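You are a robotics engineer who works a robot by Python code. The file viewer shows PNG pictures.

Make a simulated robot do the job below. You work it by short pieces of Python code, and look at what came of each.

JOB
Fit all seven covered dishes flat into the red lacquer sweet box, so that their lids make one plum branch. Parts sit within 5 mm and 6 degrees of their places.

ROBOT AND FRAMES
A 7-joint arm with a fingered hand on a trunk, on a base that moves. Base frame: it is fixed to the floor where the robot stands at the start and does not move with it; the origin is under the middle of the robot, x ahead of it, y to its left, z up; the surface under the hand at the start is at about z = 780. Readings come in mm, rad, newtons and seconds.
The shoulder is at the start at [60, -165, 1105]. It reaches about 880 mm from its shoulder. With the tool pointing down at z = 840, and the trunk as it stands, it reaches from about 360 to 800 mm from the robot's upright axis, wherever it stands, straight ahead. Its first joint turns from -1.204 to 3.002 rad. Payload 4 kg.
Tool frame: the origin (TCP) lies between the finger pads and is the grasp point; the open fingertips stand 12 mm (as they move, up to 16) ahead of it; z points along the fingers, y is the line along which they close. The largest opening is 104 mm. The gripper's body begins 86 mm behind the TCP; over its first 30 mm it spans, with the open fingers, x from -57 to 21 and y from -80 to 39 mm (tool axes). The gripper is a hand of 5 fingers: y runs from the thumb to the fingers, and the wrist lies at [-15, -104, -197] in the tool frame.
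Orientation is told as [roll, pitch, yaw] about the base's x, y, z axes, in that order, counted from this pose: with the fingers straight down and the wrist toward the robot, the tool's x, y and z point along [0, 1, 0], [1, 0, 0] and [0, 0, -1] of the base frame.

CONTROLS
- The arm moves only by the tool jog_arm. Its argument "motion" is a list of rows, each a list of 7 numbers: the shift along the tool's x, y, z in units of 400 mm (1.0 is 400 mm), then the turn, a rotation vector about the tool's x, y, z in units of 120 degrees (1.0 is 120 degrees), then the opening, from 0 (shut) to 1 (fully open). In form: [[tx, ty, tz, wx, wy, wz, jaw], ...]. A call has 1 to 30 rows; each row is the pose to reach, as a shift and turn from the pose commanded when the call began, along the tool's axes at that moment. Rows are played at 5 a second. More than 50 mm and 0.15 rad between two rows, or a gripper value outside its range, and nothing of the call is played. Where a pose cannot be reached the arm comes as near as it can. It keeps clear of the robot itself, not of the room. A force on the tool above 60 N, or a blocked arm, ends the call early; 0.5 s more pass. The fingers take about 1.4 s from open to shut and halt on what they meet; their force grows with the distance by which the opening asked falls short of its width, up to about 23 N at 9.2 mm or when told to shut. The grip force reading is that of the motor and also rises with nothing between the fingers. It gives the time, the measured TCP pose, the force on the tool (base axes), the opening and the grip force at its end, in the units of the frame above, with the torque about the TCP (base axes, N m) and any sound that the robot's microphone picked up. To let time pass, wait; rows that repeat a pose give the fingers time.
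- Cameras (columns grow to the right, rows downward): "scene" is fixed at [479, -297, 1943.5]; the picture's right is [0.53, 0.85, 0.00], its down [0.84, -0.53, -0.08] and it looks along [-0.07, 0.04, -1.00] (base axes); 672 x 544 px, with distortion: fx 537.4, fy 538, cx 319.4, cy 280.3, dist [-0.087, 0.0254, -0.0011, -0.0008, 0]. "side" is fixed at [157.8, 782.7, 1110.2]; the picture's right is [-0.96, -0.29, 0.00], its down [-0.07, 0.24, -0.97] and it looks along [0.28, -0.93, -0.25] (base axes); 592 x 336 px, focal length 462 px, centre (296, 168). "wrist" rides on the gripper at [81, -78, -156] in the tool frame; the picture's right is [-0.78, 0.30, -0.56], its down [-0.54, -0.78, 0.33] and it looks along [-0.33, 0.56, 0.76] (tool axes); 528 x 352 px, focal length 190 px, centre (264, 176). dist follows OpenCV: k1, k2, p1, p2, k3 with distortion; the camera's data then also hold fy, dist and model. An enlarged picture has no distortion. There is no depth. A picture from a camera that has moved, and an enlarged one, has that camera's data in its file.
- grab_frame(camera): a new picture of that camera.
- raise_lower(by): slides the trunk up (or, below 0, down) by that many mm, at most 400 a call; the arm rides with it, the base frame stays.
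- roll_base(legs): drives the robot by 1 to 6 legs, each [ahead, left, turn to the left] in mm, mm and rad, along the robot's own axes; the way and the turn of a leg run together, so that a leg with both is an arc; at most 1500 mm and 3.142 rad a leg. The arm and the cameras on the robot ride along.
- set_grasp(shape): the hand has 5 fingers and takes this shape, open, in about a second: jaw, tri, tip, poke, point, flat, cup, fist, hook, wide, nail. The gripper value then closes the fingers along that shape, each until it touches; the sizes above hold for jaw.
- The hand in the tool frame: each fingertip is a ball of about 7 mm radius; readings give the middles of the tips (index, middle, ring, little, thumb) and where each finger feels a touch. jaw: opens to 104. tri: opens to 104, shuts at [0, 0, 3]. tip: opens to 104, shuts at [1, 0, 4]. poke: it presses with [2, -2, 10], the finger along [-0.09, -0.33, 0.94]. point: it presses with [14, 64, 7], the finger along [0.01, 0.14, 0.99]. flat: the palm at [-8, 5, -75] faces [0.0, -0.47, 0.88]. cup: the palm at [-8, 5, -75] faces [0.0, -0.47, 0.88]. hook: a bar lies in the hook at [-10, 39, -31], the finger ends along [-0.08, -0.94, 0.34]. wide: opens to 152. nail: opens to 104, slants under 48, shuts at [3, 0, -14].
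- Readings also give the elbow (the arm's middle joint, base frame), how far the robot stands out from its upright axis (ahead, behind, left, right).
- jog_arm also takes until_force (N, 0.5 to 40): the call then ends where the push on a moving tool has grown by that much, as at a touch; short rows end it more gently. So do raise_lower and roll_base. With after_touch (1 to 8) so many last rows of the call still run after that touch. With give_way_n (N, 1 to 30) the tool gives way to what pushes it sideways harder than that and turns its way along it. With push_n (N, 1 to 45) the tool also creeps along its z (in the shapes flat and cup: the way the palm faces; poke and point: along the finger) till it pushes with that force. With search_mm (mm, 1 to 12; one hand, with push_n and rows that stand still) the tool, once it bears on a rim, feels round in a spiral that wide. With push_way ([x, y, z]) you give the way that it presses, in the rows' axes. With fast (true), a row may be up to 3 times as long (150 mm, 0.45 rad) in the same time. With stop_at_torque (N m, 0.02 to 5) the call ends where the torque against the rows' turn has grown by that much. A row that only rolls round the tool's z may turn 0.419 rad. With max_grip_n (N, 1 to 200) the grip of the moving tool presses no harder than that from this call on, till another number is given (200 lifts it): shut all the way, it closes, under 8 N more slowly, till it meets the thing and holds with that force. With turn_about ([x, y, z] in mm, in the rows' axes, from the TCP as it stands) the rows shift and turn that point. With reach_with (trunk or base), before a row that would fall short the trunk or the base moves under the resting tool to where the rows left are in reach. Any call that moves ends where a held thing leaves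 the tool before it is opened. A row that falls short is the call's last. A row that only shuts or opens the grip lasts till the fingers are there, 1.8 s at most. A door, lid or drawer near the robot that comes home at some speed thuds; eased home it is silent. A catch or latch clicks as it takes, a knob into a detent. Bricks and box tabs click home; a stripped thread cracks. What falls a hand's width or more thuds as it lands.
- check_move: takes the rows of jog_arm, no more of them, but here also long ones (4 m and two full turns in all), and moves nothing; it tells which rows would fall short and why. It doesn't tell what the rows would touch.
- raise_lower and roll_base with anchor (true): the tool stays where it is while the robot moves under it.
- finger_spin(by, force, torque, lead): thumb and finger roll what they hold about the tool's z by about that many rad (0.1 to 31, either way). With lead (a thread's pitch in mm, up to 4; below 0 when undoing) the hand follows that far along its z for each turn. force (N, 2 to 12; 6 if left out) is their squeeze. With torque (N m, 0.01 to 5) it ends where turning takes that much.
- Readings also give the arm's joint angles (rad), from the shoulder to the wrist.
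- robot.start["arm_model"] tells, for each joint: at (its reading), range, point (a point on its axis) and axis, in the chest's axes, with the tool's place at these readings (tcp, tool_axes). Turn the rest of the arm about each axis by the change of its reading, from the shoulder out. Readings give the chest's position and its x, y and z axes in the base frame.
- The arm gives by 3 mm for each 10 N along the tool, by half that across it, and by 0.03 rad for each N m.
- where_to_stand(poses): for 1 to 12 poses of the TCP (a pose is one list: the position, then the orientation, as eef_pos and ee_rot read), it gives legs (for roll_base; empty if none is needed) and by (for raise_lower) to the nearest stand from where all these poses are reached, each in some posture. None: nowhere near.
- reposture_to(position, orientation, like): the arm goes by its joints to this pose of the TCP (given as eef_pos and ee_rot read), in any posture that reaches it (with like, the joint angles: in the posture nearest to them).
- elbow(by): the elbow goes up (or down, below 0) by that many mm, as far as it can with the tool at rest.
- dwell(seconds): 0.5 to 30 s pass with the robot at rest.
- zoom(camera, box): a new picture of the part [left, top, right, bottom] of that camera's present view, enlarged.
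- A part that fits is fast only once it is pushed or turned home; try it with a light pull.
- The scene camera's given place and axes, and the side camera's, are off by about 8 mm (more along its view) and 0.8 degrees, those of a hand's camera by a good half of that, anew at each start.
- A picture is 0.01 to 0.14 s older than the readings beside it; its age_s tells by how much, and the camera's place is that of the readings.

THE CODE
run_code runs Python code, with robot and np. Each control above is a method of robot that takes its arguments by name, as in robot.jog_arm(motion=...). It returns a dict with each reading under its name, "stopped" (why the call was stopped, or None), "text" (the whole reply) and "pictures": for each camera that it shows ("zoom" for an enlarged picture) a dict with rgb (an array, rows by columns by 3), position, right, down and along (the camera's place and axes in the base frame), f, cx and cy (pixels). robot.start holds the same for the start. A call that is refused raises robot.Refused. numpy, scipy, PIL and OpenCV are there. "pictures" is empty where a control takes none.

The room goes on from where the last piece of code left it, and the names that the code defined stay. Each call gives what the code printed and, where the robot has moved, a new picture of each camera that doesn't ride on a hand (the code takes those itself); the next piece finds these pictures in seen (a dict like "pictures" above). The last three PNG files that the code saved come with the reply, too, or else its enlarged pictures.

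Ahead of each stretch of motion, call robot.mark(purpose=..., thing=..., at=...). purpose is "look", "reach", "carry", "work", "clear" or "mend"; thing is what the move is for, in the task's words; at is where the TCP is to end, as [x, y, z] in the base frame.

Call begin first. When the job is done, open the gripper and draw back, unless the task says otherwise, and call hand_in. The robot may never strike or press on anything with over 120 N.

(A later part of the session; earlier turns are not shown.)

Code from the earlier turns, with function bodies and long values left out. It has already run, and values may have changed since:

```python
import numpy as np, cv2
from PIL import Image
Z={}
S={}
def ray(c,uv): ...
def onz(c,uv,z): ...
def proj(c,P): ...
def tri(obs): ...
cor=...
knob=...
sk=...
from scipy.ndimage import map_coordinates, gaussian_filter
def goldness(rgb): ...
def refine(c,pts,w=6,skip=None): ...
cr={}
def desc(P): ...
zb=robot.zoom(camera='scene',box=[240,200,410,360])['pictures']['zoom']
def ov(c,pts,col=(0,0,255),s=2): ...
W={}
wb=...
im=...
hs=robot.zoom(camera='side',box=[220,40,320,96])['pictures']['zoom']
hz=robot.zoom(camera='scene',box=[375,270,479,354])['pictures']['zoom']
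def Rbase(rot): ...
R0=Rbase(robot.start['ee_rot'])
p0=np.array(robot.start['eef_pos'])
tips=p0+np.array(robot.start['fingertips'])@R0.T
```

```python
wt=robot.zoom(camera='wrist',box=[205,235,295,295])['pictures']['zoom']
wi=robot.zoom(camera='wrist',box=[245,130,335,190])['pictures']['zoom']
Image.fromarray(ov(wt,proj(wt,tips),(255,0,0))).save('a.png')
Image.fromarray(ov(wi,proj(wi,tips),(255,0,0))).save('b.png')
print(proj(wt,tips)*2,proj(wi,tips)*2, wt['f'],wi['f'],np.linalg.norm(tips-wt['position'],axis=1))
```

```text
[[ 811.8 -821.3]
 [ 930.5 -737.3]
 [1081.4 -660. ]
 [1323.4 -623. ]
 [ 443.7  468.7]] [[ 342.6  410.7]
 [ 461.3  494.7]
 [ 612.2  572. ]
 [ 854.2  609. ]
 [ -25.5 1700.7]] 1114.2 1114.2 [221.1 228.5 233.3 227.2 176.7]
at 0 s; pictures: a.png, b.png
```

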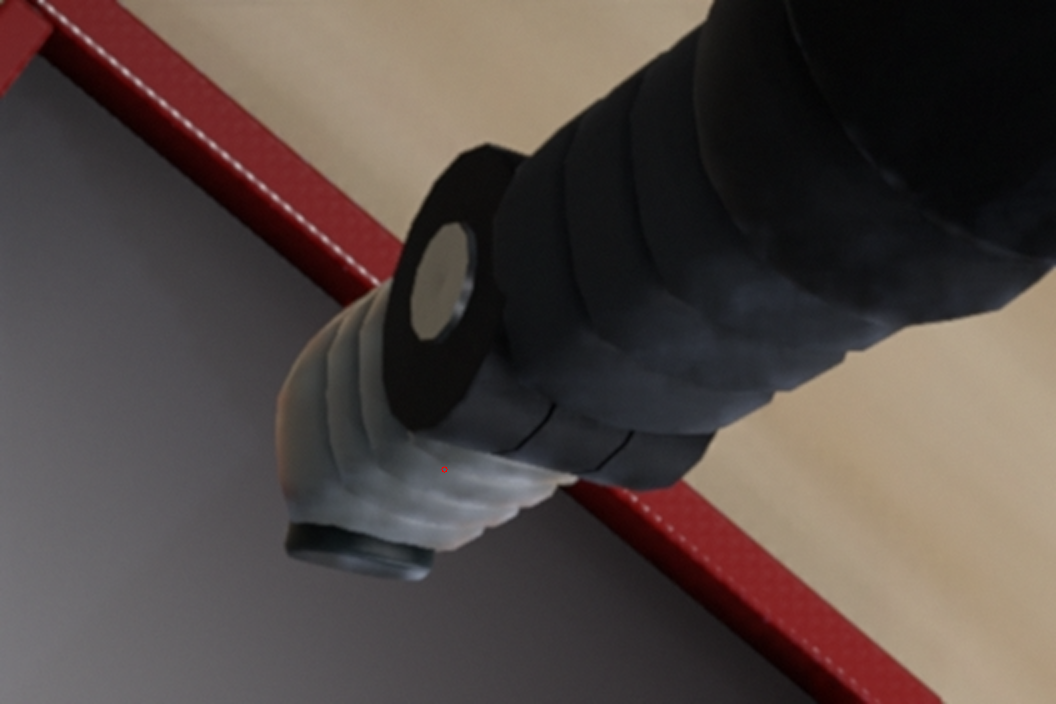

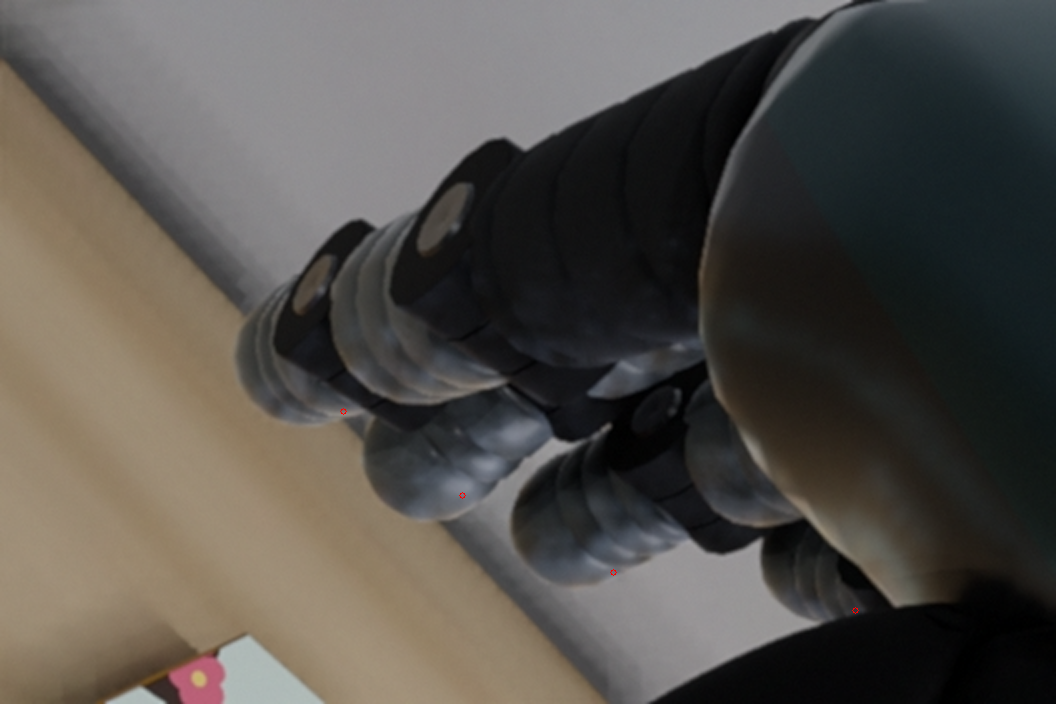

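```python
from scipy.optimize import least_squares
from scipy.spatial.transform import Rotation as Ro
def corr(c,x):
    # x: shift (cam axes, mm), turn (cam axes, deg), f scale (%)
    R=np.array([c['right'],c['down'],c['along']]).T
    U,_,Vt=np.linalg.svd(R);R=U@Vt
    R2=R@Ro.from_rotvec(np.radians(x[3:6])).as_matrix()
    d=dict(c);d['position']=c['position']+R@x[:3];d['right'],d['down'],d['along']=R2.T
    if len(x)>6:
        d['f']=c['f']*(1+x[6]/100)
        if 'fy' in c:d['fy']=c['fy']*(1+x[6]/100)
    return d
keys=list('ABCDEFG')
pobs=[] # (camname, pic, piece, idx, uv)
for k in keys:
    for i,uv in enumerate(cor[k]): pobs.append(('scene',Z[k],k,i,uv))
sd={'G':{0:(415,216),1:(244,224),2:(160,153),3:(324,34),4:(402,28)},
'E':{0:(468,523-336),1:(179,535-336),2:(120,480-336)},
'B':{0:(950-592,154),1:(783-592,156),2:(771-592,127)},
'F':{0:(1000-592,195),1:(753-592,211),2:(724-592,141),4:(1002-592,103)},
'D':{0:(982-592,491-336),1:(715-592,459-336),3:(1037-592,438-336)},
'C':{0:(388,137),1:(318,163),2:(186,159),3:(137,136)},
'A':{1:(336,532-336),2:(215,523-336),3:(192,503-336),0:(351,481-336)}}
wd={'F':{0:(116,229),1:(134,69),2:(341,86),3:(414,153),4:(391,270)},
'E':{0:(604-528,317),1:(677-528,67),2:(859-528,40),3:(955-528,131)},
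'D':{0:(162,584-352),1:(296,391-352),3:(330,653-352)},
'C':{0:(801-528,642-352),1:(711-528,564-352),2:(725-528,440-352),3:(798-528,406-352),4:(859-528,459-352)},
'B':{0:(763-528,981-704),1:(730-528,778-704),2:(820-528,771-704),3:(853-528,882-704),4:(826-528,981-704)}}
for k in sd:
    for i,uv in sd[k].items(): pobs.append(('side',S[k],k,i,uv))
for k in wd:
    for i,uv in wd[k].items(): pobs.append(('wrist',W[k],k,i,uv))
tobs=[('side',hs,tips[0],(124,261.5)),('side',hs,tips[1],(141.5,261.5)),('side',hs,tips[2],(159,250)),('side',hs,tips[4],(442,269.5)),
('wrist',wi,tips[0],(152.5,177.5)),('wrist',wi,tips[1],(215,227)),('wrist',wi,tips[2],(288,260)),('wrist',wi,tips[3],(409.5,280)),('wrist',wt,tips[4],(189,216)),
('scene',hz,tips[3],(258,417))]
cams=['scene','side','wrist']
sig={'scene':[5,5,10,.5,.5,.5,.2],'side':[5,5,10,.5,.5,.5,.2],'wrist':[3,3,5,.3,.3,.3,.2]}
off={};n=22
for k in keys: off[k]=n;n+=2*len(cor[k])
x0=np.zeros(n);x0[21]=806
for k in keys: x0[off[k]:off[k]+2*len(cor[k])]=onz(Z[k],cor[k],806)[:,:2].ravel()
def unpack(x):
    return {c:x[7*i:7*i+7] for i,c in enumerate(cams)},x[21],{k:x[off[k]:off[k]+2*len(cor[k])].reshape(-1,2) for k in keys}
def res1(x):
    X,h,P=unpack(x);r=[]
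    for cn,c,k,i,uv in pobs: r+=list((proj(corr(c,X[cn]),np.r_[P[k][i],h])[0]-uv)/2)
    for cn,c,p,uv in tobs:
        s=(2 if cn=='scene' else 1)*c['f']/np.linalg.norm(p-c['position'])
        r+=list((proj(corr(c,X[cn]),p)[0]-uv)/s)
    for cn in cams: r+=list(X[cn]/sig[cn])
    return np.array(r)
sol=least_squares(res1,x0,loss='soft_l1')
X,h,P=unpack(sol.x)
np.set_printoptions(precision=2)
print(X,h);r=res1(sol.x);print(r[:2*len(pobs)].std(),np.abs(r[:2*len(pobs)]).max(),r[2*len(pobs):2*len(pobs)+2*len(tobs)].reshape(-1,2))
for k in keys: print(k,P[k].mean(0),desc(P[k]))
for k in knob:
    print(k,tri([(corr(Z[k],X['scene']),knob[k]),(corr(S[k],X['side']),sk[k])]))
```

```text
{'scene': array([-2.7 , -0.37,  5.5 ,  0.41, -0.48, -0.38,  0.02]), 'side': array([ 0.36,  0.65,  1.31,  0.43, -0.07, -0.72, -0.  ]), 'wrist': array([ 3.18,  4.76,  2.53,  0.12,  0.22,  0.37, -0.05])} 808.2479778652882
0.41479155631741405 1.478243436739433 [[ 0.08  0.41]
 [-0.61  0.43]
 [-0.09 -0.55]
 [ 0.36 -0.96]
 [-0.32  0.95]
 [-0.69 -0.39]
 [ 0.05  0.82]
 [ 0.05  0.14]
 [ 1.09 -0.45]
 [-0.1  -0.17]]
A [ 382.91 -574.9 ] (array([125.63,  61.37,  46.38,  91.93,  22.66]), array([ 91.09,  81.86, 118.92, 122.83, 125.3 ]))
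B [ 577.84 -575.66] (array([87.27, 75.19, 55.17, 53.92, 48.26]), array([ 96.76,  90.21, 100.24, 125.83, 126.97]))
C [ 649.37 -264.31] (array([53.22, 55.5 , 46.85, 39.51, 53.41, 56.06]), array([108.51, 115.89, 128.43, 117.09, 130.16, 119.92]))
D [ 675.83 -114.41] (array([115.16,  86.52,  52.6 ,  71.01]), array([ 77.26,  57.08, 119.25, 106.4 ]))
E [479.96  18.17] (array([ 88.63,  55.67,  54.81, 115.  ]), array([ 53.78, 107.82, 118.7 ,  79.7 ]))
F [669.11  66.05] (array([72.29, 71.73, 39.73, 61.65, 90.73]), array([ 89.47, 103.13, 124.68, 124.2 ,  98.52]))
G [495.89 277.07] (array([ 46.95,  57.43,  86.84,  26.29, 128.53]), array([ 83.62, 124.03, 119.57, 121.57,  91.22]))
A (array([ 382.75, -575.01,  827.41]), [np.float64(0.03560680312580881), np.float64(0.03560680312570856)])
B (array([ 577.6 , -575.43,  827.58]), [np.float64(0.002507699591100853), np.float64(0.002507699591120543)])
C (array([ 649.42, -264.47,  827.88]), [np.float64(0.23760100443020085), np.float64(0.2376010044304176)])
D (array([ 675.67, -114.65,  828.22]), [np.float64(0.30567788629542986), np.float64(0.30567788629537357)])
E (array([479.63,  18.14, 828.31]), [np.float64(0.19371212781074396), np.float64(0.19371212781057437)])
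F (array([669.01,  65.88, 828.3 ]), [np.float64(0.03680558874578564), np.float64(0.03680558874574487)])
G (array([495.98, 276.69, 828.24]), [np.float64(0.13730931010712416), np.float64(0.13730931010703423)])
at 0 s; pictures: none, as the robot has not moved
```

```python
def edgepts(c,Pw,w=5,n=30,minstep=0.06):
    # Pw: 3D polygon; returns list (edge idx, uv) of the lid's pale-to-gold edge
    f=c['rgb'].astype(float)
    g=gaussian_filter((f[...,0]-f[...,2])/(f.sum(2)/3+20),0.6)
    lum=gaussian_filter(f[...,2],0.6)
    gr=gaussian_filter((f[...,0]-f[...,1])/(f.sum(2)/3+20),0.6)
    pts=proj(c,Pw);cen=pts.mean(0);out=[];H,Wd=g.shape
    ss=np.arange(-w-3,w+3.01,.25)
    for i in range(len(pts)):
        a,b=pts[i],pts[(i+1)%len(pts)];d=(b-a)/np.linalg.norm(b-a);nn=np.array([-d[1],d[0]])
        if nn@(a-cen)<0: nn=-nn
        Q=[]
        for t in np.linspace(.08,.92,n):
            p=a+t*(b-a);Pp=p+ss[:,None]*nn
            if Pp.min()<1 or Pp[:,0].max()>Wd-2 or Pp[:,1].max()>H-2: continue
            v=map_coordinates(g,[Pp[:,1],Pp[:,0]],order=1);l=map_coordinates(lum,[Pp[:,1],Pp[:,0]],order=1)
            if v[:6].mean()>0.04 or l[:6].mean()<75: continue
            dl=-np.gradient(gaussian_filter(l,2));dl[:12]=0;dl[-12:]=0
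            j=dl.argmax()
            if j<=12 or j>=len(ss)-13: continue
            if v[j:j+14].max()-v[:6].mean()<minstep: continue
            if l[j:j+14].min()<8: continue
            Q.append(Pp[j])
        if len(Q)<6: continue
        Q=np.array(Q);m=np.ones(len(Q),bool)
        e=(Q-a)@nn;m=np.abs(e-np.median(e))<2.0
        if m.sum()<6: continue
        for it in range(4):
            mu=Q[m].mean(0);u=np.linalg.svd(Q[m]-mu)[2];e=(Q-mu)@u[1];m=np.abs(e)<max(.5,1.5*e[m].std())
        if m.sum()>=6: out.append((i,Q[m]))
    return out
def edgeres(c,Pw,E):
    pts=proj(c,Pw);r=[]
    for i,Q in E:
        a,b=pts[i],pts[(i+1)%len(pts)];d=(b-a)/np.linalg.norm(b-a);nn=np.array([-d[1],d[0]])
        if nn@(a-pts.mean(0))<0: nn=-nn
        r.append((Q-a)@nn)
    return r
def P3(P,h): return np.c_[P,np.full(len(P),h)]
pics=[('scene',Z[k],k) for k in keys]+[('side',S[k],k) for k in keys]+[('wrist',W[k],k) for k in 'FEDCB']
xx=sol.x
for it in range(2):
    X,h,P=unpack(xx)
    EO=[(cn,c,k,edgepts(corr(c,X[cn]),P3(P[k],h),w=5 if it==0 else 3)) for cn,c,k in pics]
    def res2(x):
        X,h,P=unpack(x);r=[]
        for cn,c,k,E in EO:
            for e in edgeres(corr(c,X[cn]),P3(P[k],h),E): r+=list(e/0.5/np.sqrt(len(e)/2))
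        for cn,c,p,uv in tobs:
            s=(2 if cn=='scene' else 1)*c['f']/np.linalg.norm(p-c['position'])
            r+=list((proj(corr(c,X[cn]),p)[0]-uv)/s)
        for cn in cams: r+=list(X[cn]/sig[cn])
        return np.array(r)
    xx=least_squares(res2,xx,loss='soft_l1').x
X,h,P=unpack(xx);print(X,h)
for cn,c,k,E in EO: print(cn,k,[(i,len(Q),round(float(e.mean()),1)) for (i,Q),e in zip(E,edgeres(corr(c,X[cn]),P3(P[k],h),E))])
for k in keys: print(k,P[k].mean(0),desc(P[k]))
b1=robot.zoom(camera='scene',box=[250,268,354,352])['pictures']['zoom']
b2=robot.zoom(camera='scene',box=[310,246,414,330])['pictures']['zoom']
b3=robot.zoom(camera='scene',box=[250,195,354,279])['pictures']['zoom']
s1=robot.zoom(camera='side',box=[258,160,358,216])['pictures']['zoom']
s2=robot.zoom(camera='side',box=[310,168,410,224])['pictures']['zoom']
Image.fromarray(np.vstack([np.hstack([b1['rgb'],b2['rgb']]),np.hstack([b3['rgb'],b3['rgb']*0])])).save('a.png')
def br(im,g=0.6): return (255*(im/255.)**g).astype(np.uint8)
Image.fromarray(br(ov(s1,[]))).save('b.png');Image.fromarray(br(ov(s2,[]))).save('c.png')
```

```text
{'scene': array([-2.61,  2.39,  5.92,  0.57, -0.45, -0.39,  0.01]), 'side': array([-0.19,  1.  ,  2.2 ,  0.46, -0.03, -0.76,  0.01]), 'wrist': array([ 3.14,  4.63,  2.09,  0.11,  0.21,  0.35, -0.04])} 808.9511548021483
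scene A [(0, 30, 0.1), (1, 22, 0.1), (2, 12, 0.0), (3, 30, -0.0), (4, 30, -0.0)]
scene B [(0, 30, -0.4), (1, 30, -0.1), (2, 30, -0.1), (3, 23, -0.1), (4, 24, -0.0)]
scene C [(0, 30, 0.0), (1, 28, -0.0), (2, 11, -0.1), (3, 30, -0.0), (4, 19, -0.1), (5, 30, -0.2)]
scene D [(0, 30, -0.0), (1, 24, 0.1), (2, 20, -0.2), (3, 23, -0.1)]
scene E [(0, 30, -0.4), (1, 29, -0.1), (2, 30, -0.2), (3, 30, -0.2)]
scene F [(0, 30, -0.2), (1, 28, 0.0), (2, 30, 0.0), (3, 25, -0.1), (4, 30, 0.1)]
scene G [(0, 24, 0.0), (1, 28, 0.2), (2, 23, 0.0), (3, 30, -0.1), (4, 28, 0.2)]
side A [(0, 30, -0.1), (1, 9, -0.6), (2, 11, -0.0), (3, 13, 0.2), (4, 30, 0.1)]
side B [(0, 19, 1.7), (1, 30, -0.1), (2, 22, -0.0), (3, 14, 0.0), (4, 26, -0.0)]
side C [(0, 29, -0.0), (1, 25, 0.0), (2, 12, -0.0), (3, 28, 0.0), (4, 12, 0.1), (5, 29, 0.1)]
side D [(0, 30, 0.1), (1, 24, 0.1), (2, 20, 0.1), (3, 21, -0.1)]
side E [(0, 22, 1.6), (1, 28, -0.1), (2, 29, 0.2), (3, 26, 0.5)]
side F [(0, 30, 0.1), (1, 28, -0.0), (2, 30, 0.1), (3, 19, 0.1), (4, 30, -0.1)]
side G [(1, 27, -0.2), (2, 15, -0.0), (3, 30, 0.2), (4, 28, -0.2)]
wrist F [(0, 30, 0.2), (1, 28, 0.1), (2, 30, -0.1), (3, 25, 0.1), (4, 30, 0.1)]
wrist E [(0, 30, -0.1), (1, 28, 0.2), (2, 30, 0.1), (3, 30, 0.0)]
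wrist D [(0, 30, -0.0), (1, 24, -0.1), (2, 19, 0.2), (3, 23, 0.2)]
wrist C [(0, 30, -0.0), (1, 27, -0.0), (2, 11, 0.1), (3, 30, -0.0), (4, 17, 0.1), (5, 26, 0.2)]
wrist B [(0, 30, 0.6), (1, 30, 0.3), (2, 30, 0.2), (3, 16, 0.2), (4, 21, 0.1)]
A [ 382.62 -574.28] (array([124.44,  61.06,  45.92,  90.46,  22.27]), array([ 89.98,  81.87, 118.14, 123.41, 126.59]))
B [ 577.47 -574.53] (array([86.6 , 74.72, 54.67, 53.32, 47.16]), array([ 97.01,  89.72, 100.14, 125.78, 127.34]))
C [ 649.03 -263.75] (array([52.87, 55.43, 46.15, 39.21, 52.61, 55.68]), array([108.25, 115.62, 128.25, 117.55, 129.92, 120.41]))
D [ 675.34 -113.84] (array([113.58,  84.6 ,  52.12,  70.73]), array([ 76.95,  57.43, 119.93, 105.68]))
E [479.7   18.97] (array([ 87.46,  55.25,  53.73, 113.82]), array([ 53.54, 108.06, 118.5 ,  79.9 ]))
F [668.54  66.42] (array([71.49, 71.8 , 39.32, 61.56, 90.38]), array([ 89.97, 102.99, 124.42, 124.62,  98.  ]))
G [495.37 277.76] (array([ 46.65,  56.06,  86.68,  25.77, 128.28]), array([ 83.14, 124.63, 119.67, 122.67,  89.9 ]))
at 0 s; pictures: a.png, b.png, c.png
```

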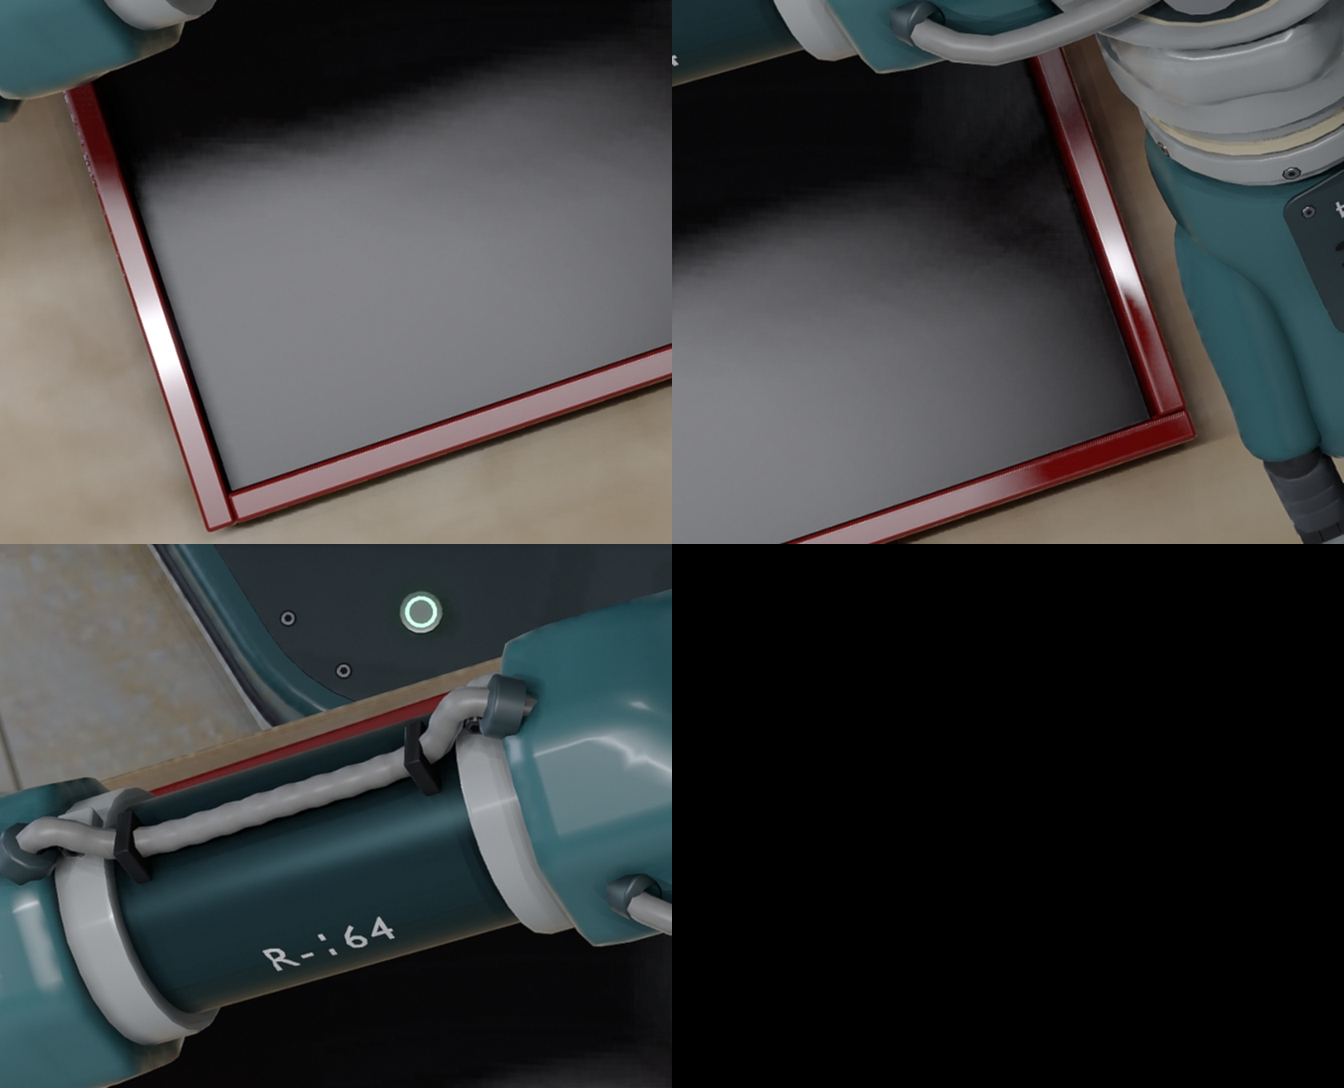

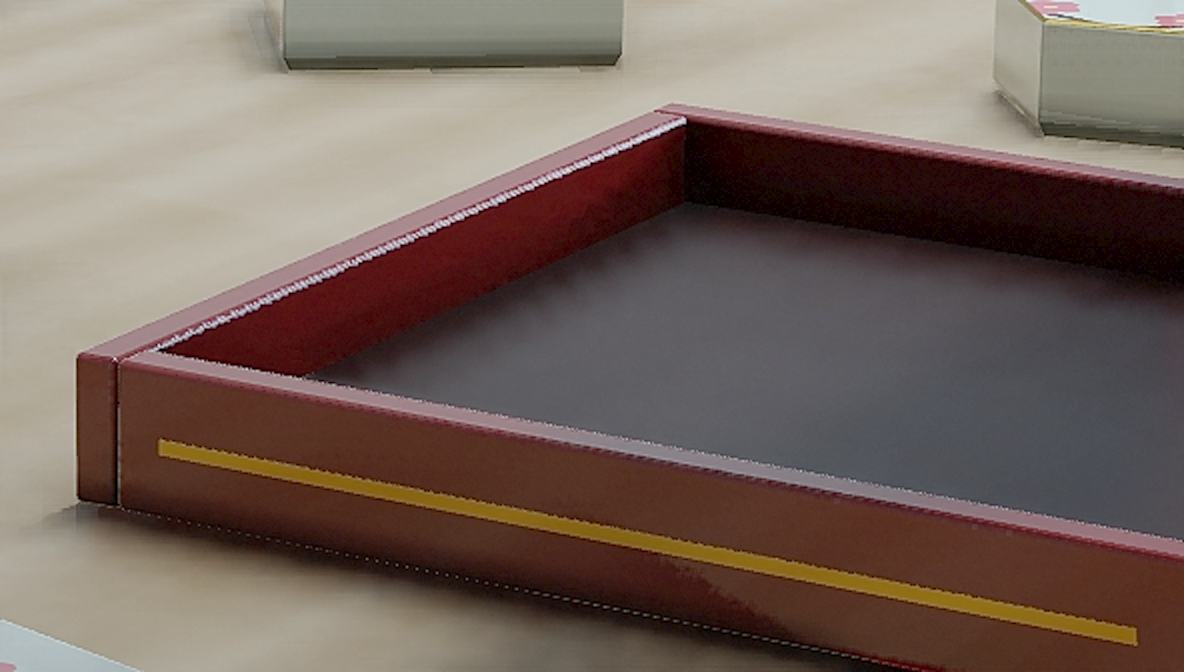

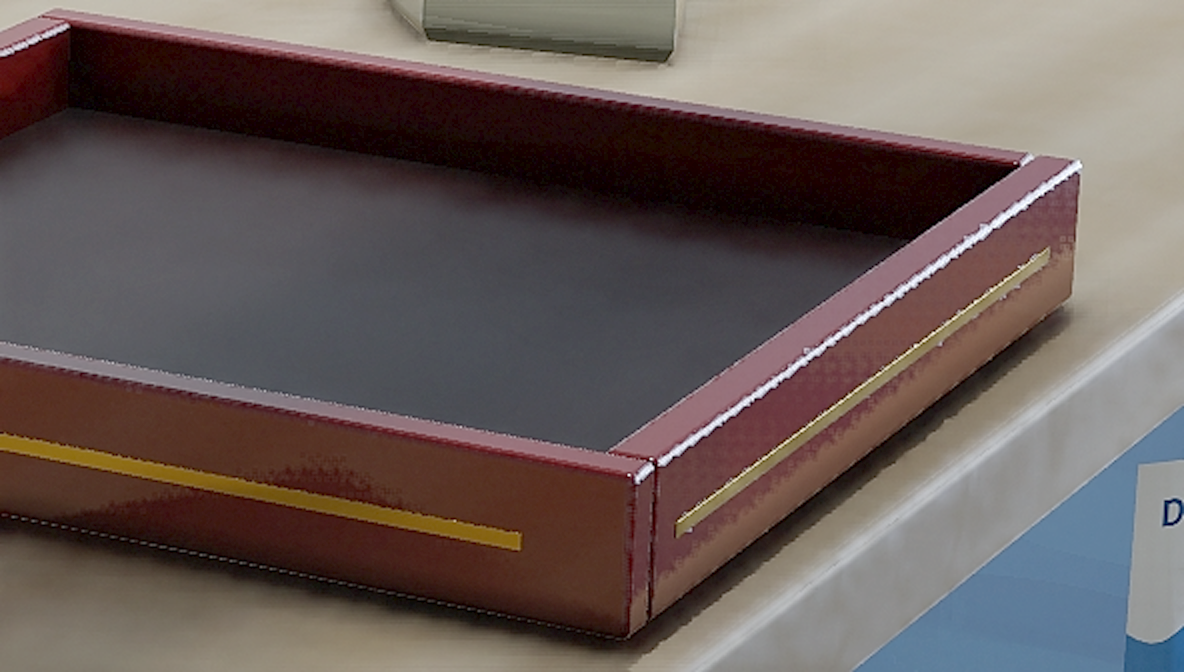

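```python
cs=lambda c:corr(c,X['scene']); cd=lambda c:corr(c,X['side']); cw=lambda c:corr(c,X['wrist'])
print('inner far-right',tri([(cs(b1),(231,491)),(cd(s1),(686/2,117/2))]))
print('outer far-right',tri([(cs(b1),(209,531)),(cd(s1),(668/2,103/2))]))
print('outer far-left',tri([(cs(b2),(1195-672,436)),(cd(s1),(77/2,354/2))]))
print('inner far-left',tri([(cs(b2),(1154-672,419)),(cd(s1),(152/2,351/2))]))
for hb in (807,809):
    print(onz(cd(s2),np.array([(634,476),(1083,162),(610,451),(1020,164)])/2,hb))
    print(onz(cs(b1),[(231,491),(209,531)],hb),onz(cs(b2),[(1154-672,419),(1195-672,436)],hb))
    print(onz(cs(b3),[(150,790-544),(445,693-544)],hb))
# heights
def zat(c,uv,xy):
    d=ray(c,uv)[0];t=(np.array(xy)-c['position'][:2])@d[:2]/(d[:2]@d[:2]);return c['position'][2]+t*d[2]
pf=tri([(cs(b1),(231,491)),(cd(s1),(686/2,117/2))])[0]
print('floor',zat(cd(s1),(686/2,203/2),pf[:2]))
pf=tri([(cs(b2),(1195-672,436)),(cd(s1),(77/2,354/2))])[0]
print('table',zat(cd(s1),(78/2,502/2),pf[:2]))
print('dish bottom',zat(cd(S['E']),(182,623-336),P['E'][1]),zat(cd(S['E']),(179,615-336),P['E'][1]))
# assembly
pairs=[('C',0,'B',3),('C',1,'E',1),('C',2,'A',2),('C',3,'F',2),('C',4,'D',2),('C',5,'G',1),('B',2,'E',2),('E',0,'A',3),('A',1,'F',3),('F',1,'D',3),('D',1,'G',2),('G',0,'B',4)]
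Q={k:P[k]-P[k].mean(0) for k in keys}
def R2(a): return np.array([[np.cos(a),-np.sin(a)],[np.sin(a),np.cos(a)]])
def ed(Pp,i): return Pp[i],Pp[(i+1)%len(Pp)]
pose={'C':np.zeros(3)}
for a,i,b,j in pairs[:6]:
    p,q=ed(Q[a],i);r_,s_=ed(Q[b],j)
    th=np.arctan2(*(p-q)[::-1])-np.arctan2(*(s_-r_)[::-1])
    pose[b]=np.r_[(p+q)/2-R2(th)@((r_+s_)/2),th]
def placed(k,ps): return Q[k]@R2(ps[2]).T+ps[:2]
walls=[('B',1,0),('E',3,0),('A',4,0),('A',0,1),('F',4,1),('F',0,2),('D',0,2),('G',3,2),('G',4,3),('B',0,3)]
p,q=ed(placed('E',pose['E']),3);th0=np.arctan2(*(q-p)[::-1])
for k in keys: pose[k]=np.r_[R2(-th0)@pose[k][:2],pose[k][2]-th0]
for k in keys: print(k,placed(k,pose[k]).round(0).tolist())
```

```text
inner far-right (array([ 461.04, -381.44,  810.81]), [np.float64(0.12792866809355455), np.float64(0.1279286680935937)])
outer far-right (array([ 468.46, -394.14,  810.51]), [np.float64(0.07556761906395491), np.float64(0.07556761906399544)])
outer far-left (array([ 523.02, -160.3 ,  810.31]), [np.float64(0.11934258448459063), np.float64(0.11934258448448964)])
inner far-left (array([ 511.11, -168.7 ,  809.78]), [np.float64(0.4009072732979784), np.float64(0.400907273297884)])
[[ 289.7  -116.18  807.  ]
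 [ 233.62 -352.49  807.  ]
 [ 295.89 -128.36  807.  ]
 [ 246.02 -346.32  807.  ]]
[[ 461.1  -381.68  807.  ]
 [ 468.36 -394.45  807.  ]] [[ 511.57 -168.24  807.  ]
 [ 523.26 -159.84  807.  ]]
[[ 246.   -282.05  807.  ]
 [ 269.66 -181.94  807.  ]]
[[ 288.83 -110.23  809.  ]
 [ 233.12 -344.97  809.  ]
 [ 294.97 -122.34  809.  ]
 [ 245.44 -338.84  809.  ]]
[[ 461.14 -381.53  809.  ]
 [ 468.38 -394.28  809.  ]] [[ 511.51 -168.48  809.  ]
 [ 523.18 -160.09  809.  ]]
[[ 246.41 -282.08  809.  ]
 [ 270.03 -182.15  809.  ]]
floor 790.7028692915352
table 780.5094348210207
dish bottom 779.9852053613299 782.6483364965909
A [[110.0, 104.0], [109.0, -21.0], [49.0, -12.0], [33.0, 31.0], [88.0, 104.0]]
B [[-103.0, 16.0], [-103.0, 103.0], [-29.0, 103.0], [-19.0, 49.0], [-56.0, 11.0]]
C [[-56.0, 11.0], [-19.0, 49.0], [33.0, 31.0], [49.0, -12.0], [23.0, -41.0], [-30.0, -38.0]]
D [[38.0, -110.0], [-75.0, -110.0], [-30.0, -38.0], [22.0, -41.0]]
E [[85.0, 102.0], [33.0, 31.0], [-19.0, 49.0], [-29.0, 102.0]]
F [[110.0, -111.0], [39.0, -111.0], [23.0, -41.0], [49.0, -12.0], [110.0, -20.0]]
G [[-102.0, 17.0], [-56.0, 11.0], [-30.0, -39.0], [-77.0, -112.0], [-102.0, -112.0]]
at 0 s; pictures: none, as the robot has not moved
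```

```python
for k in keys: pose[k]=np.r_[-pose[k][:2]+[3.5,-4],pose[k][2]+np.pi] if False else np.r_[pose[k][:2]-[3.5,-4],pose[k][2]]
wn={0:np.array([0,1.]),1:np.array([1.,0]),2:np.array([0,-1.]),3:np.array([-1.,0])}
def outn(Pp,i):
    a,b=ed(Pp,i);d=(b-a)/np.linalg.norm(b-a);n=np.array([-d[1],d[0]]);return n if n@(a-Pp.mean(0))>0 else -n
def gaps(ps,half=110):
    L={k:placed(k,ps[k]) for k in keys};g=[];w=[]
    for a,i,b,j in pairs:
        n=outn(L[a],i);p,q=ed(L[a],i);g.append([(v-p)@n for v in ed(L[b],j)])
    for k,i,wi_ in walls: w.append([half-v@wn[wi_] for v in ed(L[k],i)])
    return np.array(g),np.array(w)
def offs(Pp,dd):
    n=len(Pp);N=[outn(Pp,i) for i in range(n)]
    return np.array([np.linalg.solve(np.array([N[i-1],N[i]]),[N[i-1]@Pp[i]+dd[i-1],N[i]@Pp[i]+dd[i]]) for i in range(n)])
def res3(x):
    ps={k:x[3*i:3*i+3] for i,k in enumerate(keys)};g,w=gaps(ps)
    r=list((g-x[21]).ravel())+list((w-x[22]).ravel())
    L={}
    for k in keys:
        dd=[x[21]/2]*len(Q[k])
        for kk,i,_ in walls:
            if kk==k: dd[i]=x[22]
        L[k]=offs(placed(k,ps[k]),dd)
    for a,i,b,j in pairs:
        p,q=ed(L[a],i);r_,s_=ed(L[b],j);r+=list((p-s_)*.5)+list((q-r_)*.5)
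    return np.array(r)
s3=least_squares(res3,np.r_[np.concatenate([pose[k] for k in keys]),3,2])
pose={k:s3.x[3*i:3*i+3] for i,k in enumerate(keys)}
print(s3.x[21:],np.abs(s3.fun).max());print(*[a.T for a in gaps(pose)],sep='\n');print(pose)
# render
sc=4;N=240*sc;can=np.zeros((N,N,3),np.uint8);can[:]=(120,20,20);can[10*sc:-10*sc,10*sc:-10*sc]=0
vv,uu=np.mgrid[:N,:N];bx=uu/sc-120;by=120-vv/sc
for k in keys:
    loc=(np.c_[bx.ravel(),by.ravel()]-pose[k][:2])@R2(pose[k][2])+P[k].mean(0)
    uv=proj(cs(Z[k]),P3(loc,h)).astype(np.float32).reshape(N,N,2)
    im=cv2.remap(Z[k]['rgb'],uv[...,0],uv[...,1],cv2.INTER_LINEAR)
    pl=offs(placed(k,pose[k]),[.8]*len(Q[k]));m=np.zeros((N,N),np.uint8)
    cv2.fillPoly(m,[np.round(np.c_[(pl[:,0]+120)*sc,(120-pl[:,1])*sc]).astype(np.int32)],1)
    can[m>0]=im[m>0]
    cv2.putText(can,k,(int((pose[k][0]+132)*sc),int((120-pose[k][1])*sc)),0,1,(0,0,255),2)
Image.fromarray(can).save('a.png')
```

```text
[3.31 0.95] 0.2148127919022873
[[3.21 3.34 3.39 3.32 3.32 3.35 3.29 3.24 3.37 3.33 3.31 3.34]
 [3.35 3.36 3.23 3.32 3.3  3.34 3.26 3.33 3.26 3.26 3.3  3.29]]
[[0.85 0.99 0.98 0.96 0.96 0.94 0.93 1.   0.98 1.01]
 [0.97 1.03 0.96 0.9  0.94 0.97 0.98 0.96 1.02 0.74]]
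{'A': array([77.3 , 46.44,  3.04]), 'B': array([-67.99,  62.57,  -5.13]), 'C': array([-3.6 ,  3.97, -0.57]), 'D': array([-15.14, -74.  ,  -3.1 ]), 'E': array([15.03, 78.19, -2.66]), 'F': array([ 65.04, -57.19,   2.61]), 'G': array([-80.09, -44.23,  -0.55])}
at 0 s; pictures: a.png
```

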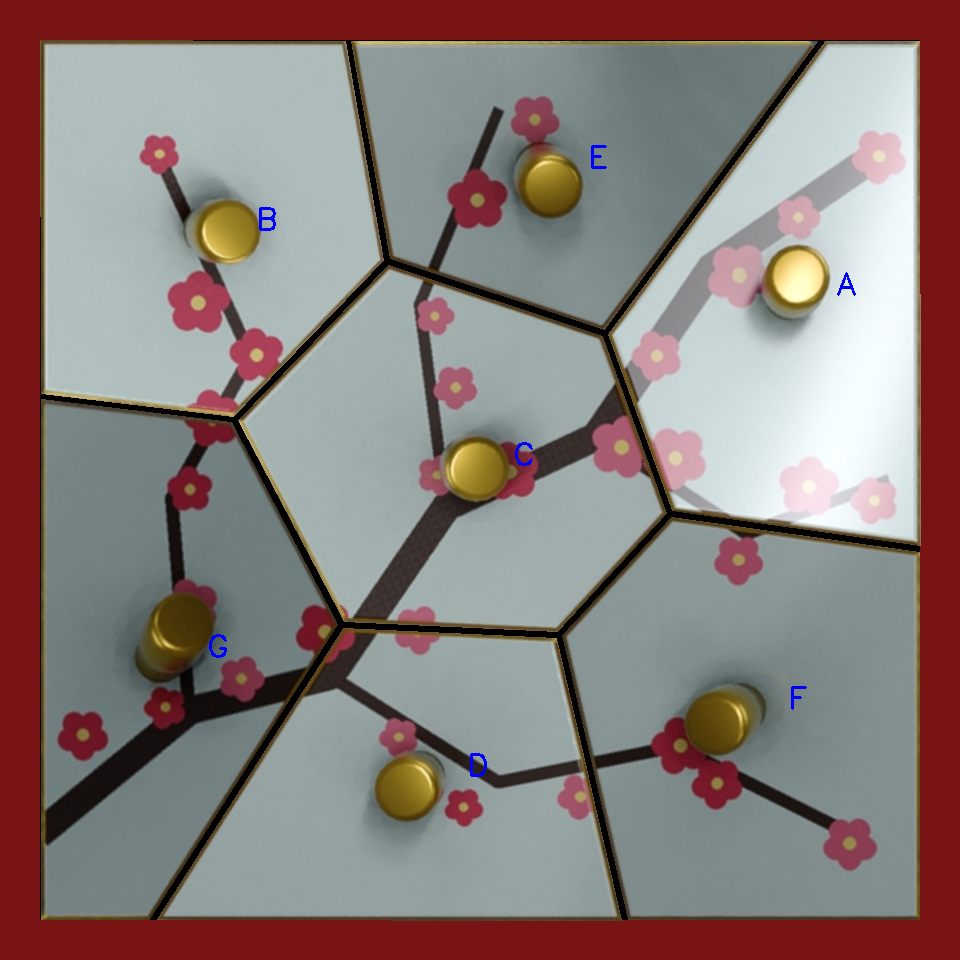

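```python
am=robot.start['arm_model']
q0=np.array(am['at']);rng=np.array(am['range']);AP=np.array(am['point']);AX=np.array(am['axis']);AX/=np.linalg.norm(AX,axis=1)[:,None]
chp=np.array(robot.start['chest position']);chR=np.array(robot.start['chest axes']).T
def fk(q,full=False):
    R=np.eye(3);t=np.zeros(3);pts=[];axs=[]
    for i in range(7):
        pts.append(R@AP[i]+t);axs.append(R@AX[i])
        Ri=Ro.from_rotvec(AX[i]*(q[i]-q0[i])).as_matrix()
        t=t+R@(AP[i]-Ri@AP[i]);R=R@Ri
    p=chR@(R@np.array(am['tcp'])+t)+chp;Rt=chR@R@np.array(am['tool_axes']).T
    if full: return p,Rt,np.array(pts)@chR.T+chp,np.array(axs)@chR.T
    return p,Rt
print(fk(q0,True))
BC=np.array([378.2,-250.2]);BA=np.radians(-13.1)
def target(k,opt):
    phi=BA+opt*np.pi/2
    return BC+R2(phi)@pose[k][:2],(pose[k][2]+phi+np.pi)%(2*np.pi)-np.pi
for o in range(4): print(o,{k:(target(k,o)[0].round(0).tolist(),round(np.degrees(target(k,o)[1]))) for k in keys})
cur={'p':p0.copy(),'R':R0.copy()}
def row(p,R,g,frm=None):
    f=frm or cur
    return list(f['R'].T@(np.array(p)-f['p'])/400)+list(Ro.from_matrix(f['R'].T@R).as_rotvec()/np.radians(120))+[g]
def RY(y): return Rbase([0,0,np.radians(y)])
r=robot.check_move(motion=[row([378,-250,860],RY(0),1),row([378,-250,860],RY(60),1),row([378,-250,860],RY(120),1)])
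print(r)
r=robot.check_move(motion=[row([378,-250,860],RY(0),1),row([378,-250,860],RY(-30),1),row([378,-250,860],RY(-60),1),row([378,-250,860],RY(-90),1)])
print(r)
```

```text
(array([ 502.08, -131.96, 1051.55]), array([[ 0.,  1.,  0.],
       [ 1., -0., -0.],
       [-0.,  0., -1.]]), array([[  60.  ,  -95.3 , 1104.81],
       [  60.  , -165.3 , 1104.82],
       [ 123.01, -245.41, 1109.06],
       [ 283.86, -420.87, 1127.7 ],
       [ 332.16, -338.58, 1169.8 ],
       [ 397.35, -146.49, 1248.67],
       [ 430.54, -146.57, 1204.79]]), array([[ 0.  , -1.  ,  0.  ],
       [ 0.07, -0.  , -1.  ],
       [ 0.62, -0.79,  0.04],
       [-0.37, -0.24,  0.9 ],
       [ 0.3 ,  0.88,  0.36],
       [ 0.71, -0.46,  0.54],
       [ 0.6 , -0.  , -0.8 ]]))
0 {'A': ([464.0, -222.0], 161), 'B': ([326.0, -174.0], 53), 'C': ([376.0, -246.0], -46), 'D': ([347.0, -319.0], 169), 'E': ([411.0, -177.0], -165), 'F': ([429.0, -321.0], 136), 'G': ([290.0, -275.0], -45)}
1 {'A': ([350.0, -164.0], -109), 'B': ([302.0, -302.0], 143), 'C': ([374.0, -253.0], 44), 'D': ([447.0, -282.0], -101), 'E': ([305.0, -218.0], -75), 'F': ([449.0, -200.0], -134), 'G': ([403.0, -338.0], 45)}
2 {'A': ([292.0, -278.0], -19), 'B': ([430.0, -327.0], -127), 'C': ([381.0, -255.0], 134), 'D': ([410.0, -182.0], -11), 'E': ([346.0, -323.0], 15), 'F': ([328.0, -180.0], -44), 'G': ([466.0, -225.0], 135)}
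3 {'A': ([406.0, -336.0], 71), 'B': ([455.0, -198.0], -37), 'C': ([383.0, -248.0], -136), 'D': ([310.0, -219.0], 79), 'E': ([451.0, -283.0], 105), 'F': ([308.0, -301.0], 46), 'G': ([353.0, -162.0], -135)}
{'stopped': None, 'text': 'would fall short: row 1 (row 1: joint 4 at its end (1 is at the shoulder); short by 11.0 mm and 0.0 rad; another posture of the arm reaches the last pose; with reach_with the robot looks for a place from which the rows are in reach)\nfingertips at the last pose, as now bent (base frame): [[343.0, -202.0, 856.0], [357.0, -192.0, 855.0], [372.0, -184.0, 859.0], [385.0, -178.0, 878.0], [406.0, -300.0, 857.0]]', 'would fall short': 'row 1 (row 1: joint 4 at its end (1 is at the shoulder); short by 11.0 mm and 0.0 rad; another posture of the arm reaches the last pose; with reach_with the robot looks for a place from which the rows are in reach)', 'fingertips at the last pose, as now bent (base frame)': [[343.0, -202.0, 856.0], [357.0, -192.0, 855.0], [372.0, -184.0, 859.0], [385.0, -178.0, 878.0], [406.0, -300.0, 857.0]], 'pictures': {}}
{'stopped': None, 'text': 'would fall short: row 1, 2, 3, 4 (row 1: joint 4 at its end (1 is at the shoulder); short by 11.0 mm and 0.0 rad; another posture of the arm reaches the last pose; with reach_with the robot looks for a place from which the rows are in reach)\nfingertips at the last pose, as now bent (base frame): [[383.0, -307.0, 856.0], [366.0, -308.0, 855.0], [349.0, -308.0, 859.0], [334.0, -306.0, 878.0], [377.0, -190.0, 857.0]]', 'would fall short': 'row 1, 2, 3, 4 (row 1: joint 4 at its end (1 is at the shoulder); short by 11.0 mm and 0.0 rad; another posture of the arm reaches the last pose; with reach_with the robot looks for a place from which the rows are in reach)', 'fingertips at the last pose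, as now bent (base frame)': [[383.0, -307.0, 856.0], [366.0, -308.0, 855.0], [349.0, -308.0, 859.0], [334.0, -306.0, 878.0], [377.0, -190.0, 857.0]], 'pictures': {}}
at 0 s; pictures: scene, side
```

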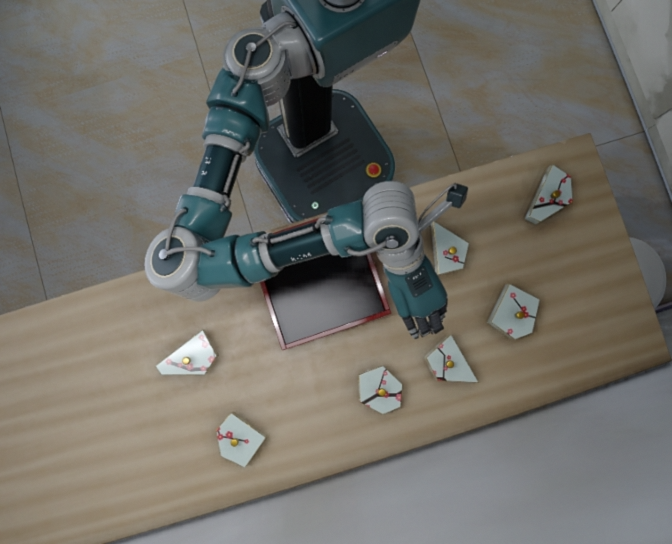

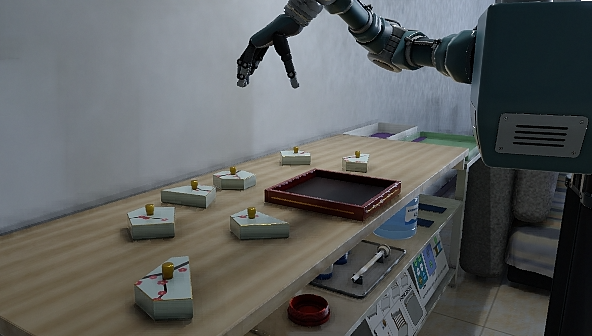

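```python
def rotm(a,t):
    K=np.array([[0,-a[2],a[1]],[a[2],0,-a[0]],[-a[1],a[0],0]]);return np.eye(3)+np.sin(t)*K+(1-np.cos(t))*K@K
p_,R_,pts_,axs_=fk(q0,True)
Sh,El,Wr=pts_[1],pts_[3],pts_[5]
L1=np.linalg.norm(El-Sh);L2=np.linalg.norm(Wr-El);wtool=R_.T@(Wr-p_)
def sub3(Rt,a1,a2,a3):
    # Rt = rot(a1,t1) rot(a2,t2) rot(a3,t3)
    v=Rt@a3;c=a1@v
    A=a1@a3-(a1@a2)*(a2@a3);B=a1@np.cross(a2,a3);C=c-(a1@a2)*(a2@a3)
    r=np.hypot(A,B);out=[]
    if abs(C)>r: return out
    for s in(1,-1):
        t2=np.arctan2(B,A)+s*np.arccos(C/r);u=rotm(a2,t2)@a3
        up=u-a1*(a1@u);vp=v-a1*(a1@v);t1=np.arctan2(a1@np.cross(up,vp),up@vp)
        M=(rotm(a1,t1)@rotm(a2,t2)).T@Rt;w=np.cross(a3,a2);w/=np.linalg.norm(w);t3=np.arctan2(a3@np.cross(w,M@w),w@(M@w))
        out.append(np.array([t1,t2,t3]))
    return out
def wrap(q,mid): return (q-mid+np.pi)%(2*np.pi)-np.pi+mid
mid=rng.mean(1)
def frame(a,b):
    x=a/np.linalg.norm(a);z=np.cross(a,b);z/=np.linalg.norm(z);return np.array([x,np.cross(z,x),z]).T
F0=frame(El-Sh,Wr-El);b0=np.arccos((El-Sh)@(Wr-El)/L1/L2)
def ik(p,R,dz,sw):
    S_=Sh+[0,0,dz];Wp=p+R@wtool;d=Wp-S_;D=np.linalg.norm(d)
    if D>L1+L2-2 or D<30: return []
    u=d/D;a=(L1**2-L2**2+D*D)/(2*D);rr=np.sqrt(L1**2-a*a)
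    e1=np.cross(u,[0,0,1]);e1/=np.linalg.norm(e1);e2=np.cross(e1,u)
    E_=S_+a*u+rr*(np.cos(sw)*e1+np.sin(sw)*e2)
    q4=q0[3]+np.arccos((E_-S_)@(Wp-E_)/L1/L2)-b0
    Ra=frame(E_-S_,Wp-E_)@F0.T;out=[]
    Rw=(Ra@rotm(axs_[3],q4-q0[3])).T@R@R_.T
    for s in sub3(Ra,*axs_[:3]):
        for w in sub3(Rw,*axs_[4:]):
            q=wrap(np.r_[q0[:3]+s,q4,q0[4:]+w],mid)
            out.append((q,E_))
    return out
def marg(q): return np.minimum(q-rng[:,0],rng[:,1]-q).min()
def best(p,yaw,dz):
    b=(-9,None,None,None)
    for sw in np.radians(np.arange(-30,91,10)):
        for q,E_ in ik(np.array(p,float),RY(yaw),dz,sw):
            if q[5]>0 or E_[2]<950: continue
            m=marg(q)
            if m>b[0]: b=(m,q,E_,sw)
    return b
def yr(p,dz,m0=.12):
    ys=np.arange(-180,240,10);ok=[best(p,y,dz)[0]>m0 for y in ys]
    s=[];st=None
    for y,o in zip(ys,ok):
        if o and st is None: st=y
        if not o and st is not None: s.append((int(st),int(y-10)));st=None
    if st is not None: s.append((int(st),230))
    return s
for dz in (100,200,290):
    print('dz',dz)
    for k in keys: print(' ',k,yr(np.r_[P[k].mean(0),822],dz),yr(np.r_[P[k].mean(0),890],dz))
    for xy in [(300,-300),(310,-190),(380,-250),(460,-210),(430,-330)]: print(' ',xy,yr(np.r_[xy,832],dz),yr(np.r_[xy,890],dz))
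```

```text
dz 100
  A [(-180, 120), (180, 230)] [(-170, 130), (190, 230)]
  B [(-110, 20)] [(-120, 30)]
  C [(-120, 80)] [(-130, 90), (230, 230)]
  D [(-90, 80)] [(-100, 90)]
  E [(-180, -130), (-80, 230)] [(-180, -130), (-80, 230)]
  F [(-50, 80)] [(-60, 90)]
  G [(0, 110)] [(0, 120)]
  (300, -300) [(-180, -130), (-90, -90), (10, 230)] [(-180, -140), (30, 220)]
  (310, -190) [(-180, -100), (50, 230)] [(-180, -100), (70, 230)]
  (380, -250) [(-180, -140), (-80, 220)] [(-180, -140), (-80, -60), (20, 220)]
  (460, -210) [(-180, -150), (-90, 210)] [(-180, -150), (-90, 210)]
  (430, -330) [(-180, -170), (-110, 190)] [(-180, -170), (-110, 190)]
dz 200
  A [(-180, 60), (180, 230)] [(-180, 100), (180, 230)]
  B [(-90, 0)] [(-110, 10)]
  C [(-100, 60)] [(-110, 80)]
  D [(-70, 60)] [(-90, 80)]
  E [(-180, -150), (-90, 210)] [(-180, -140), (-80, 220)]
  F [(-30, 60)] [(-50, 80)]
  G [(10, 90)] [(10, 110)]
  (300, -300) [(-180, -130), (-100, 230)] [(-180, -130), (-90, -60), (-20, 230)]
  (310, -190) [(-180, -100), (-70, 230)] [(-180, -90), (-60, -50), (30, 230)]
  (380, -250) [(-180, -140), (-90, 220)] [(-180, -140), (-80, 220)]
  (460, -210) [(-180, -160), (-100, 200)] [(-180, -150), (-90, 210)]
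  (430, -330) [(-180, -180), (-120, 180)] [(-180, -170), (-110, 190)]
dz 290
  A [(-150, 30), (210, 230)] [(-180, 60), (180, 230)]
  B [] [(-80, -10)]
  C [(-70, 30)] [(-90, 50)]
  D [(-40, 30)] [(-60, 60)]
  E [(-120, 150)] [(-180, -150), (-100, 210)]
  F [] [(-30, 50)]
  G [] [(20, 90)]
  (300, -300) [(-180, 230)] [(-180, -130), (-110, 230)]
  (310, -190) [(-180, 230)] [(-180, -100), (-80, 230)]
  (380, -250) [(-180, -150), (-110, 210)] [(-180, -140), (-100, 220)]
  (460, -210) [(-180, -170), (-130, 190), (230, 230)] [(-180, -160), (-110, 200)]
  (430, -330) [(-140, 170), (220, 230)] [(-180, -180), (-130, 180), (230, 230)]
at 0 s; pictures: none, as the robot has not moved
```

```python
import time
t0=time.time()
ys=np.arange(-110,190,10)
def mtab(p,dz): return np.array([best(p,y,dz)[0] for y in ys])
TB={}
for dz in (130,170):
    pk={k:np.minimum(mtab(np.r_[P[k].mean(0),822],dz),mtab(np.r_[P[k].mean(0),895],dz)) for k in keys}
    for o in range(4):
        s=''
        for k in keys:
            xy,a=target(k,o);pl=mtab(np.r_[xy,895],dz);TB[dz,o,k]=(pk[k],pl);b=(-9,)
            for rot in (np.degrees(a),np.degrees(a)-360*np.sign(a)):
                for y,m in zip(ys,pk[k]):
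                    if ys[0]<=y+rot<=ys[-1]:
                        mm=min(m,np.interp(y+rot,ys,pl))
                        if mm>b[0]: b=(mm,y,y+rot)
            s+=f' {k}:{b[0]:.2f}({b[1]}>{b[2]:.0f})'
        print(dz,o,s)
print(time.time()-t0)
```

```text
130 0  A:0.73(-80>81) B:0.17(10>63) C:0.24(80>34) D:0.58(-50>119) E:0.49(-20>175) F:0.52(0>136) G:0.22(100>55)
130 1  A:0.56(-90>161) B:0.57(-20>123) C:0.64(60>104) D:0.39(30>-71) E:0.38(180>105) F:0.37(70>-64) G:0.33(60>105)
130 2  A:0.31(90>71) B:0.53(-100>133) C:0.70(-20>114) D:0.44(80>69) E:0.69(90>105) F:0.09(-50>-94) G:0.29(40>175)
130 3  A:0.75(10>81) B:0.39(-20>-57) C:0.51(-80>144) D:0.50(70>149) E:0.52(-10>95) F:0.54(60>106) G:0.12(30>-105)
170 0  A:0.79(-80>81) B:0.19(0>53) C:0.26(70>24) D:0.64(-50>119) E:0.50(-20>175) F:0.50(10>146) G:0.23(90>45)
170 1  A:0.64(-100>151) B:0.62(-20>123) C:0.65(50>94) D:0.42(30>-71) E:0.44(180>105) F:0.37(70>-64) G:0.30(60>105)
170 2  A:0.31(80>61) B:0.51(-90>143) C:0.75(-20>114) D:0.46(70>59) E:0.74(90>105) F:0.10(-10>-54) G:0.27(40>175)
170 3  A:0.79(10>81) B:0.41(-20>-57) C:0.57(-80>144) D:0.55(60>139) E:0.58(-10>95) F:0.55(50>96) G:0.17(80>-55)
74.35683512687683
at 0 s; pictures: none, as the robot has not moved
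```

```python
robot.mark(purpose='reach',thing='first covered dish',at=[577,-575,822])
r=robot.raise_lower(by=170,anchor=True);print(r['text'])
r=robot.set_grasp(shape='tri');print(r['text'])
last=r
```

```text
t: 3.0
eef_pos: [505.3, -134.9, 1050.8]
ee_rot: [0.002, 0.003, -0.001]
ft_force: [-0.6, -0.5, -0.5]
ft_torque: [-0.03, -0.03, 0.02]
grip_width: 103.8
grasp_force: 0.0
shape: jaw
fingertips: [[5.8, 58.0, 3.9], [-10.5, 59.1, 4.8], [-27.9, 59.1, 0.6], [-42.9, 56.6, -18.9], [-0.3, -59.5, 2.5]]
joint angles: [1.318, 0.976, -1.365, 2.187, 0.85, -1.41, 1.22]
elbow: [261.1, -436.1, 1225.7]
trunk travel left (down, up): [-770.0, 140.0]
robot x, y, heading: [0.9, 0.0, -0.002]
stands out: [581.0, 240.0, 240.0, 507.0]
chest position: [2.0, -3.4, 1273.8]
chest axes: [[1.0, 0.0, -0.0022], [0.0, 1.0, 0.0028], [0.0022, -0.0028, 1.0]]
t: 3.9
eef_pos: [505.1, -135.0, 1051.0]
ee_rot: [0.002, 0.003, -0.001]
ft_force: [-0.3, 0.3, 0.1]
ft_torque: [0.01, -0.06, 0.03]
grip_width: 102.2
grasp_force: 0.0
shape: tri
fingertips: [[7.4, 58.1, 3.3], [-8.6, 59.1, 4.3], [-24.9, -7.2, -52.6], [-36.8, -8.2, -57.4], [-0.5, -60.5, 2.1]]
joint angles: [1.319, 0.976, -1.365, 2.189, 0.852, -1.412, 1.22]
elbow: [261.1, -436.1, 1225.7]
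trunk travel left (down, up): [-770.0, 140.0]
robot x, y, heading: [0.9, 0.0, -0.002]
stands out: [580.0, 240.0, 240.0, 507.0]
chest position: [2.0, -3.4, 1273.6]
chest axes: [[1.0, 0.0, -0.0022], [0.0, 1.0, 0.0028], [0.0022, -0.0028, 1.0]]
at 4 s; pictures: scene, side
```

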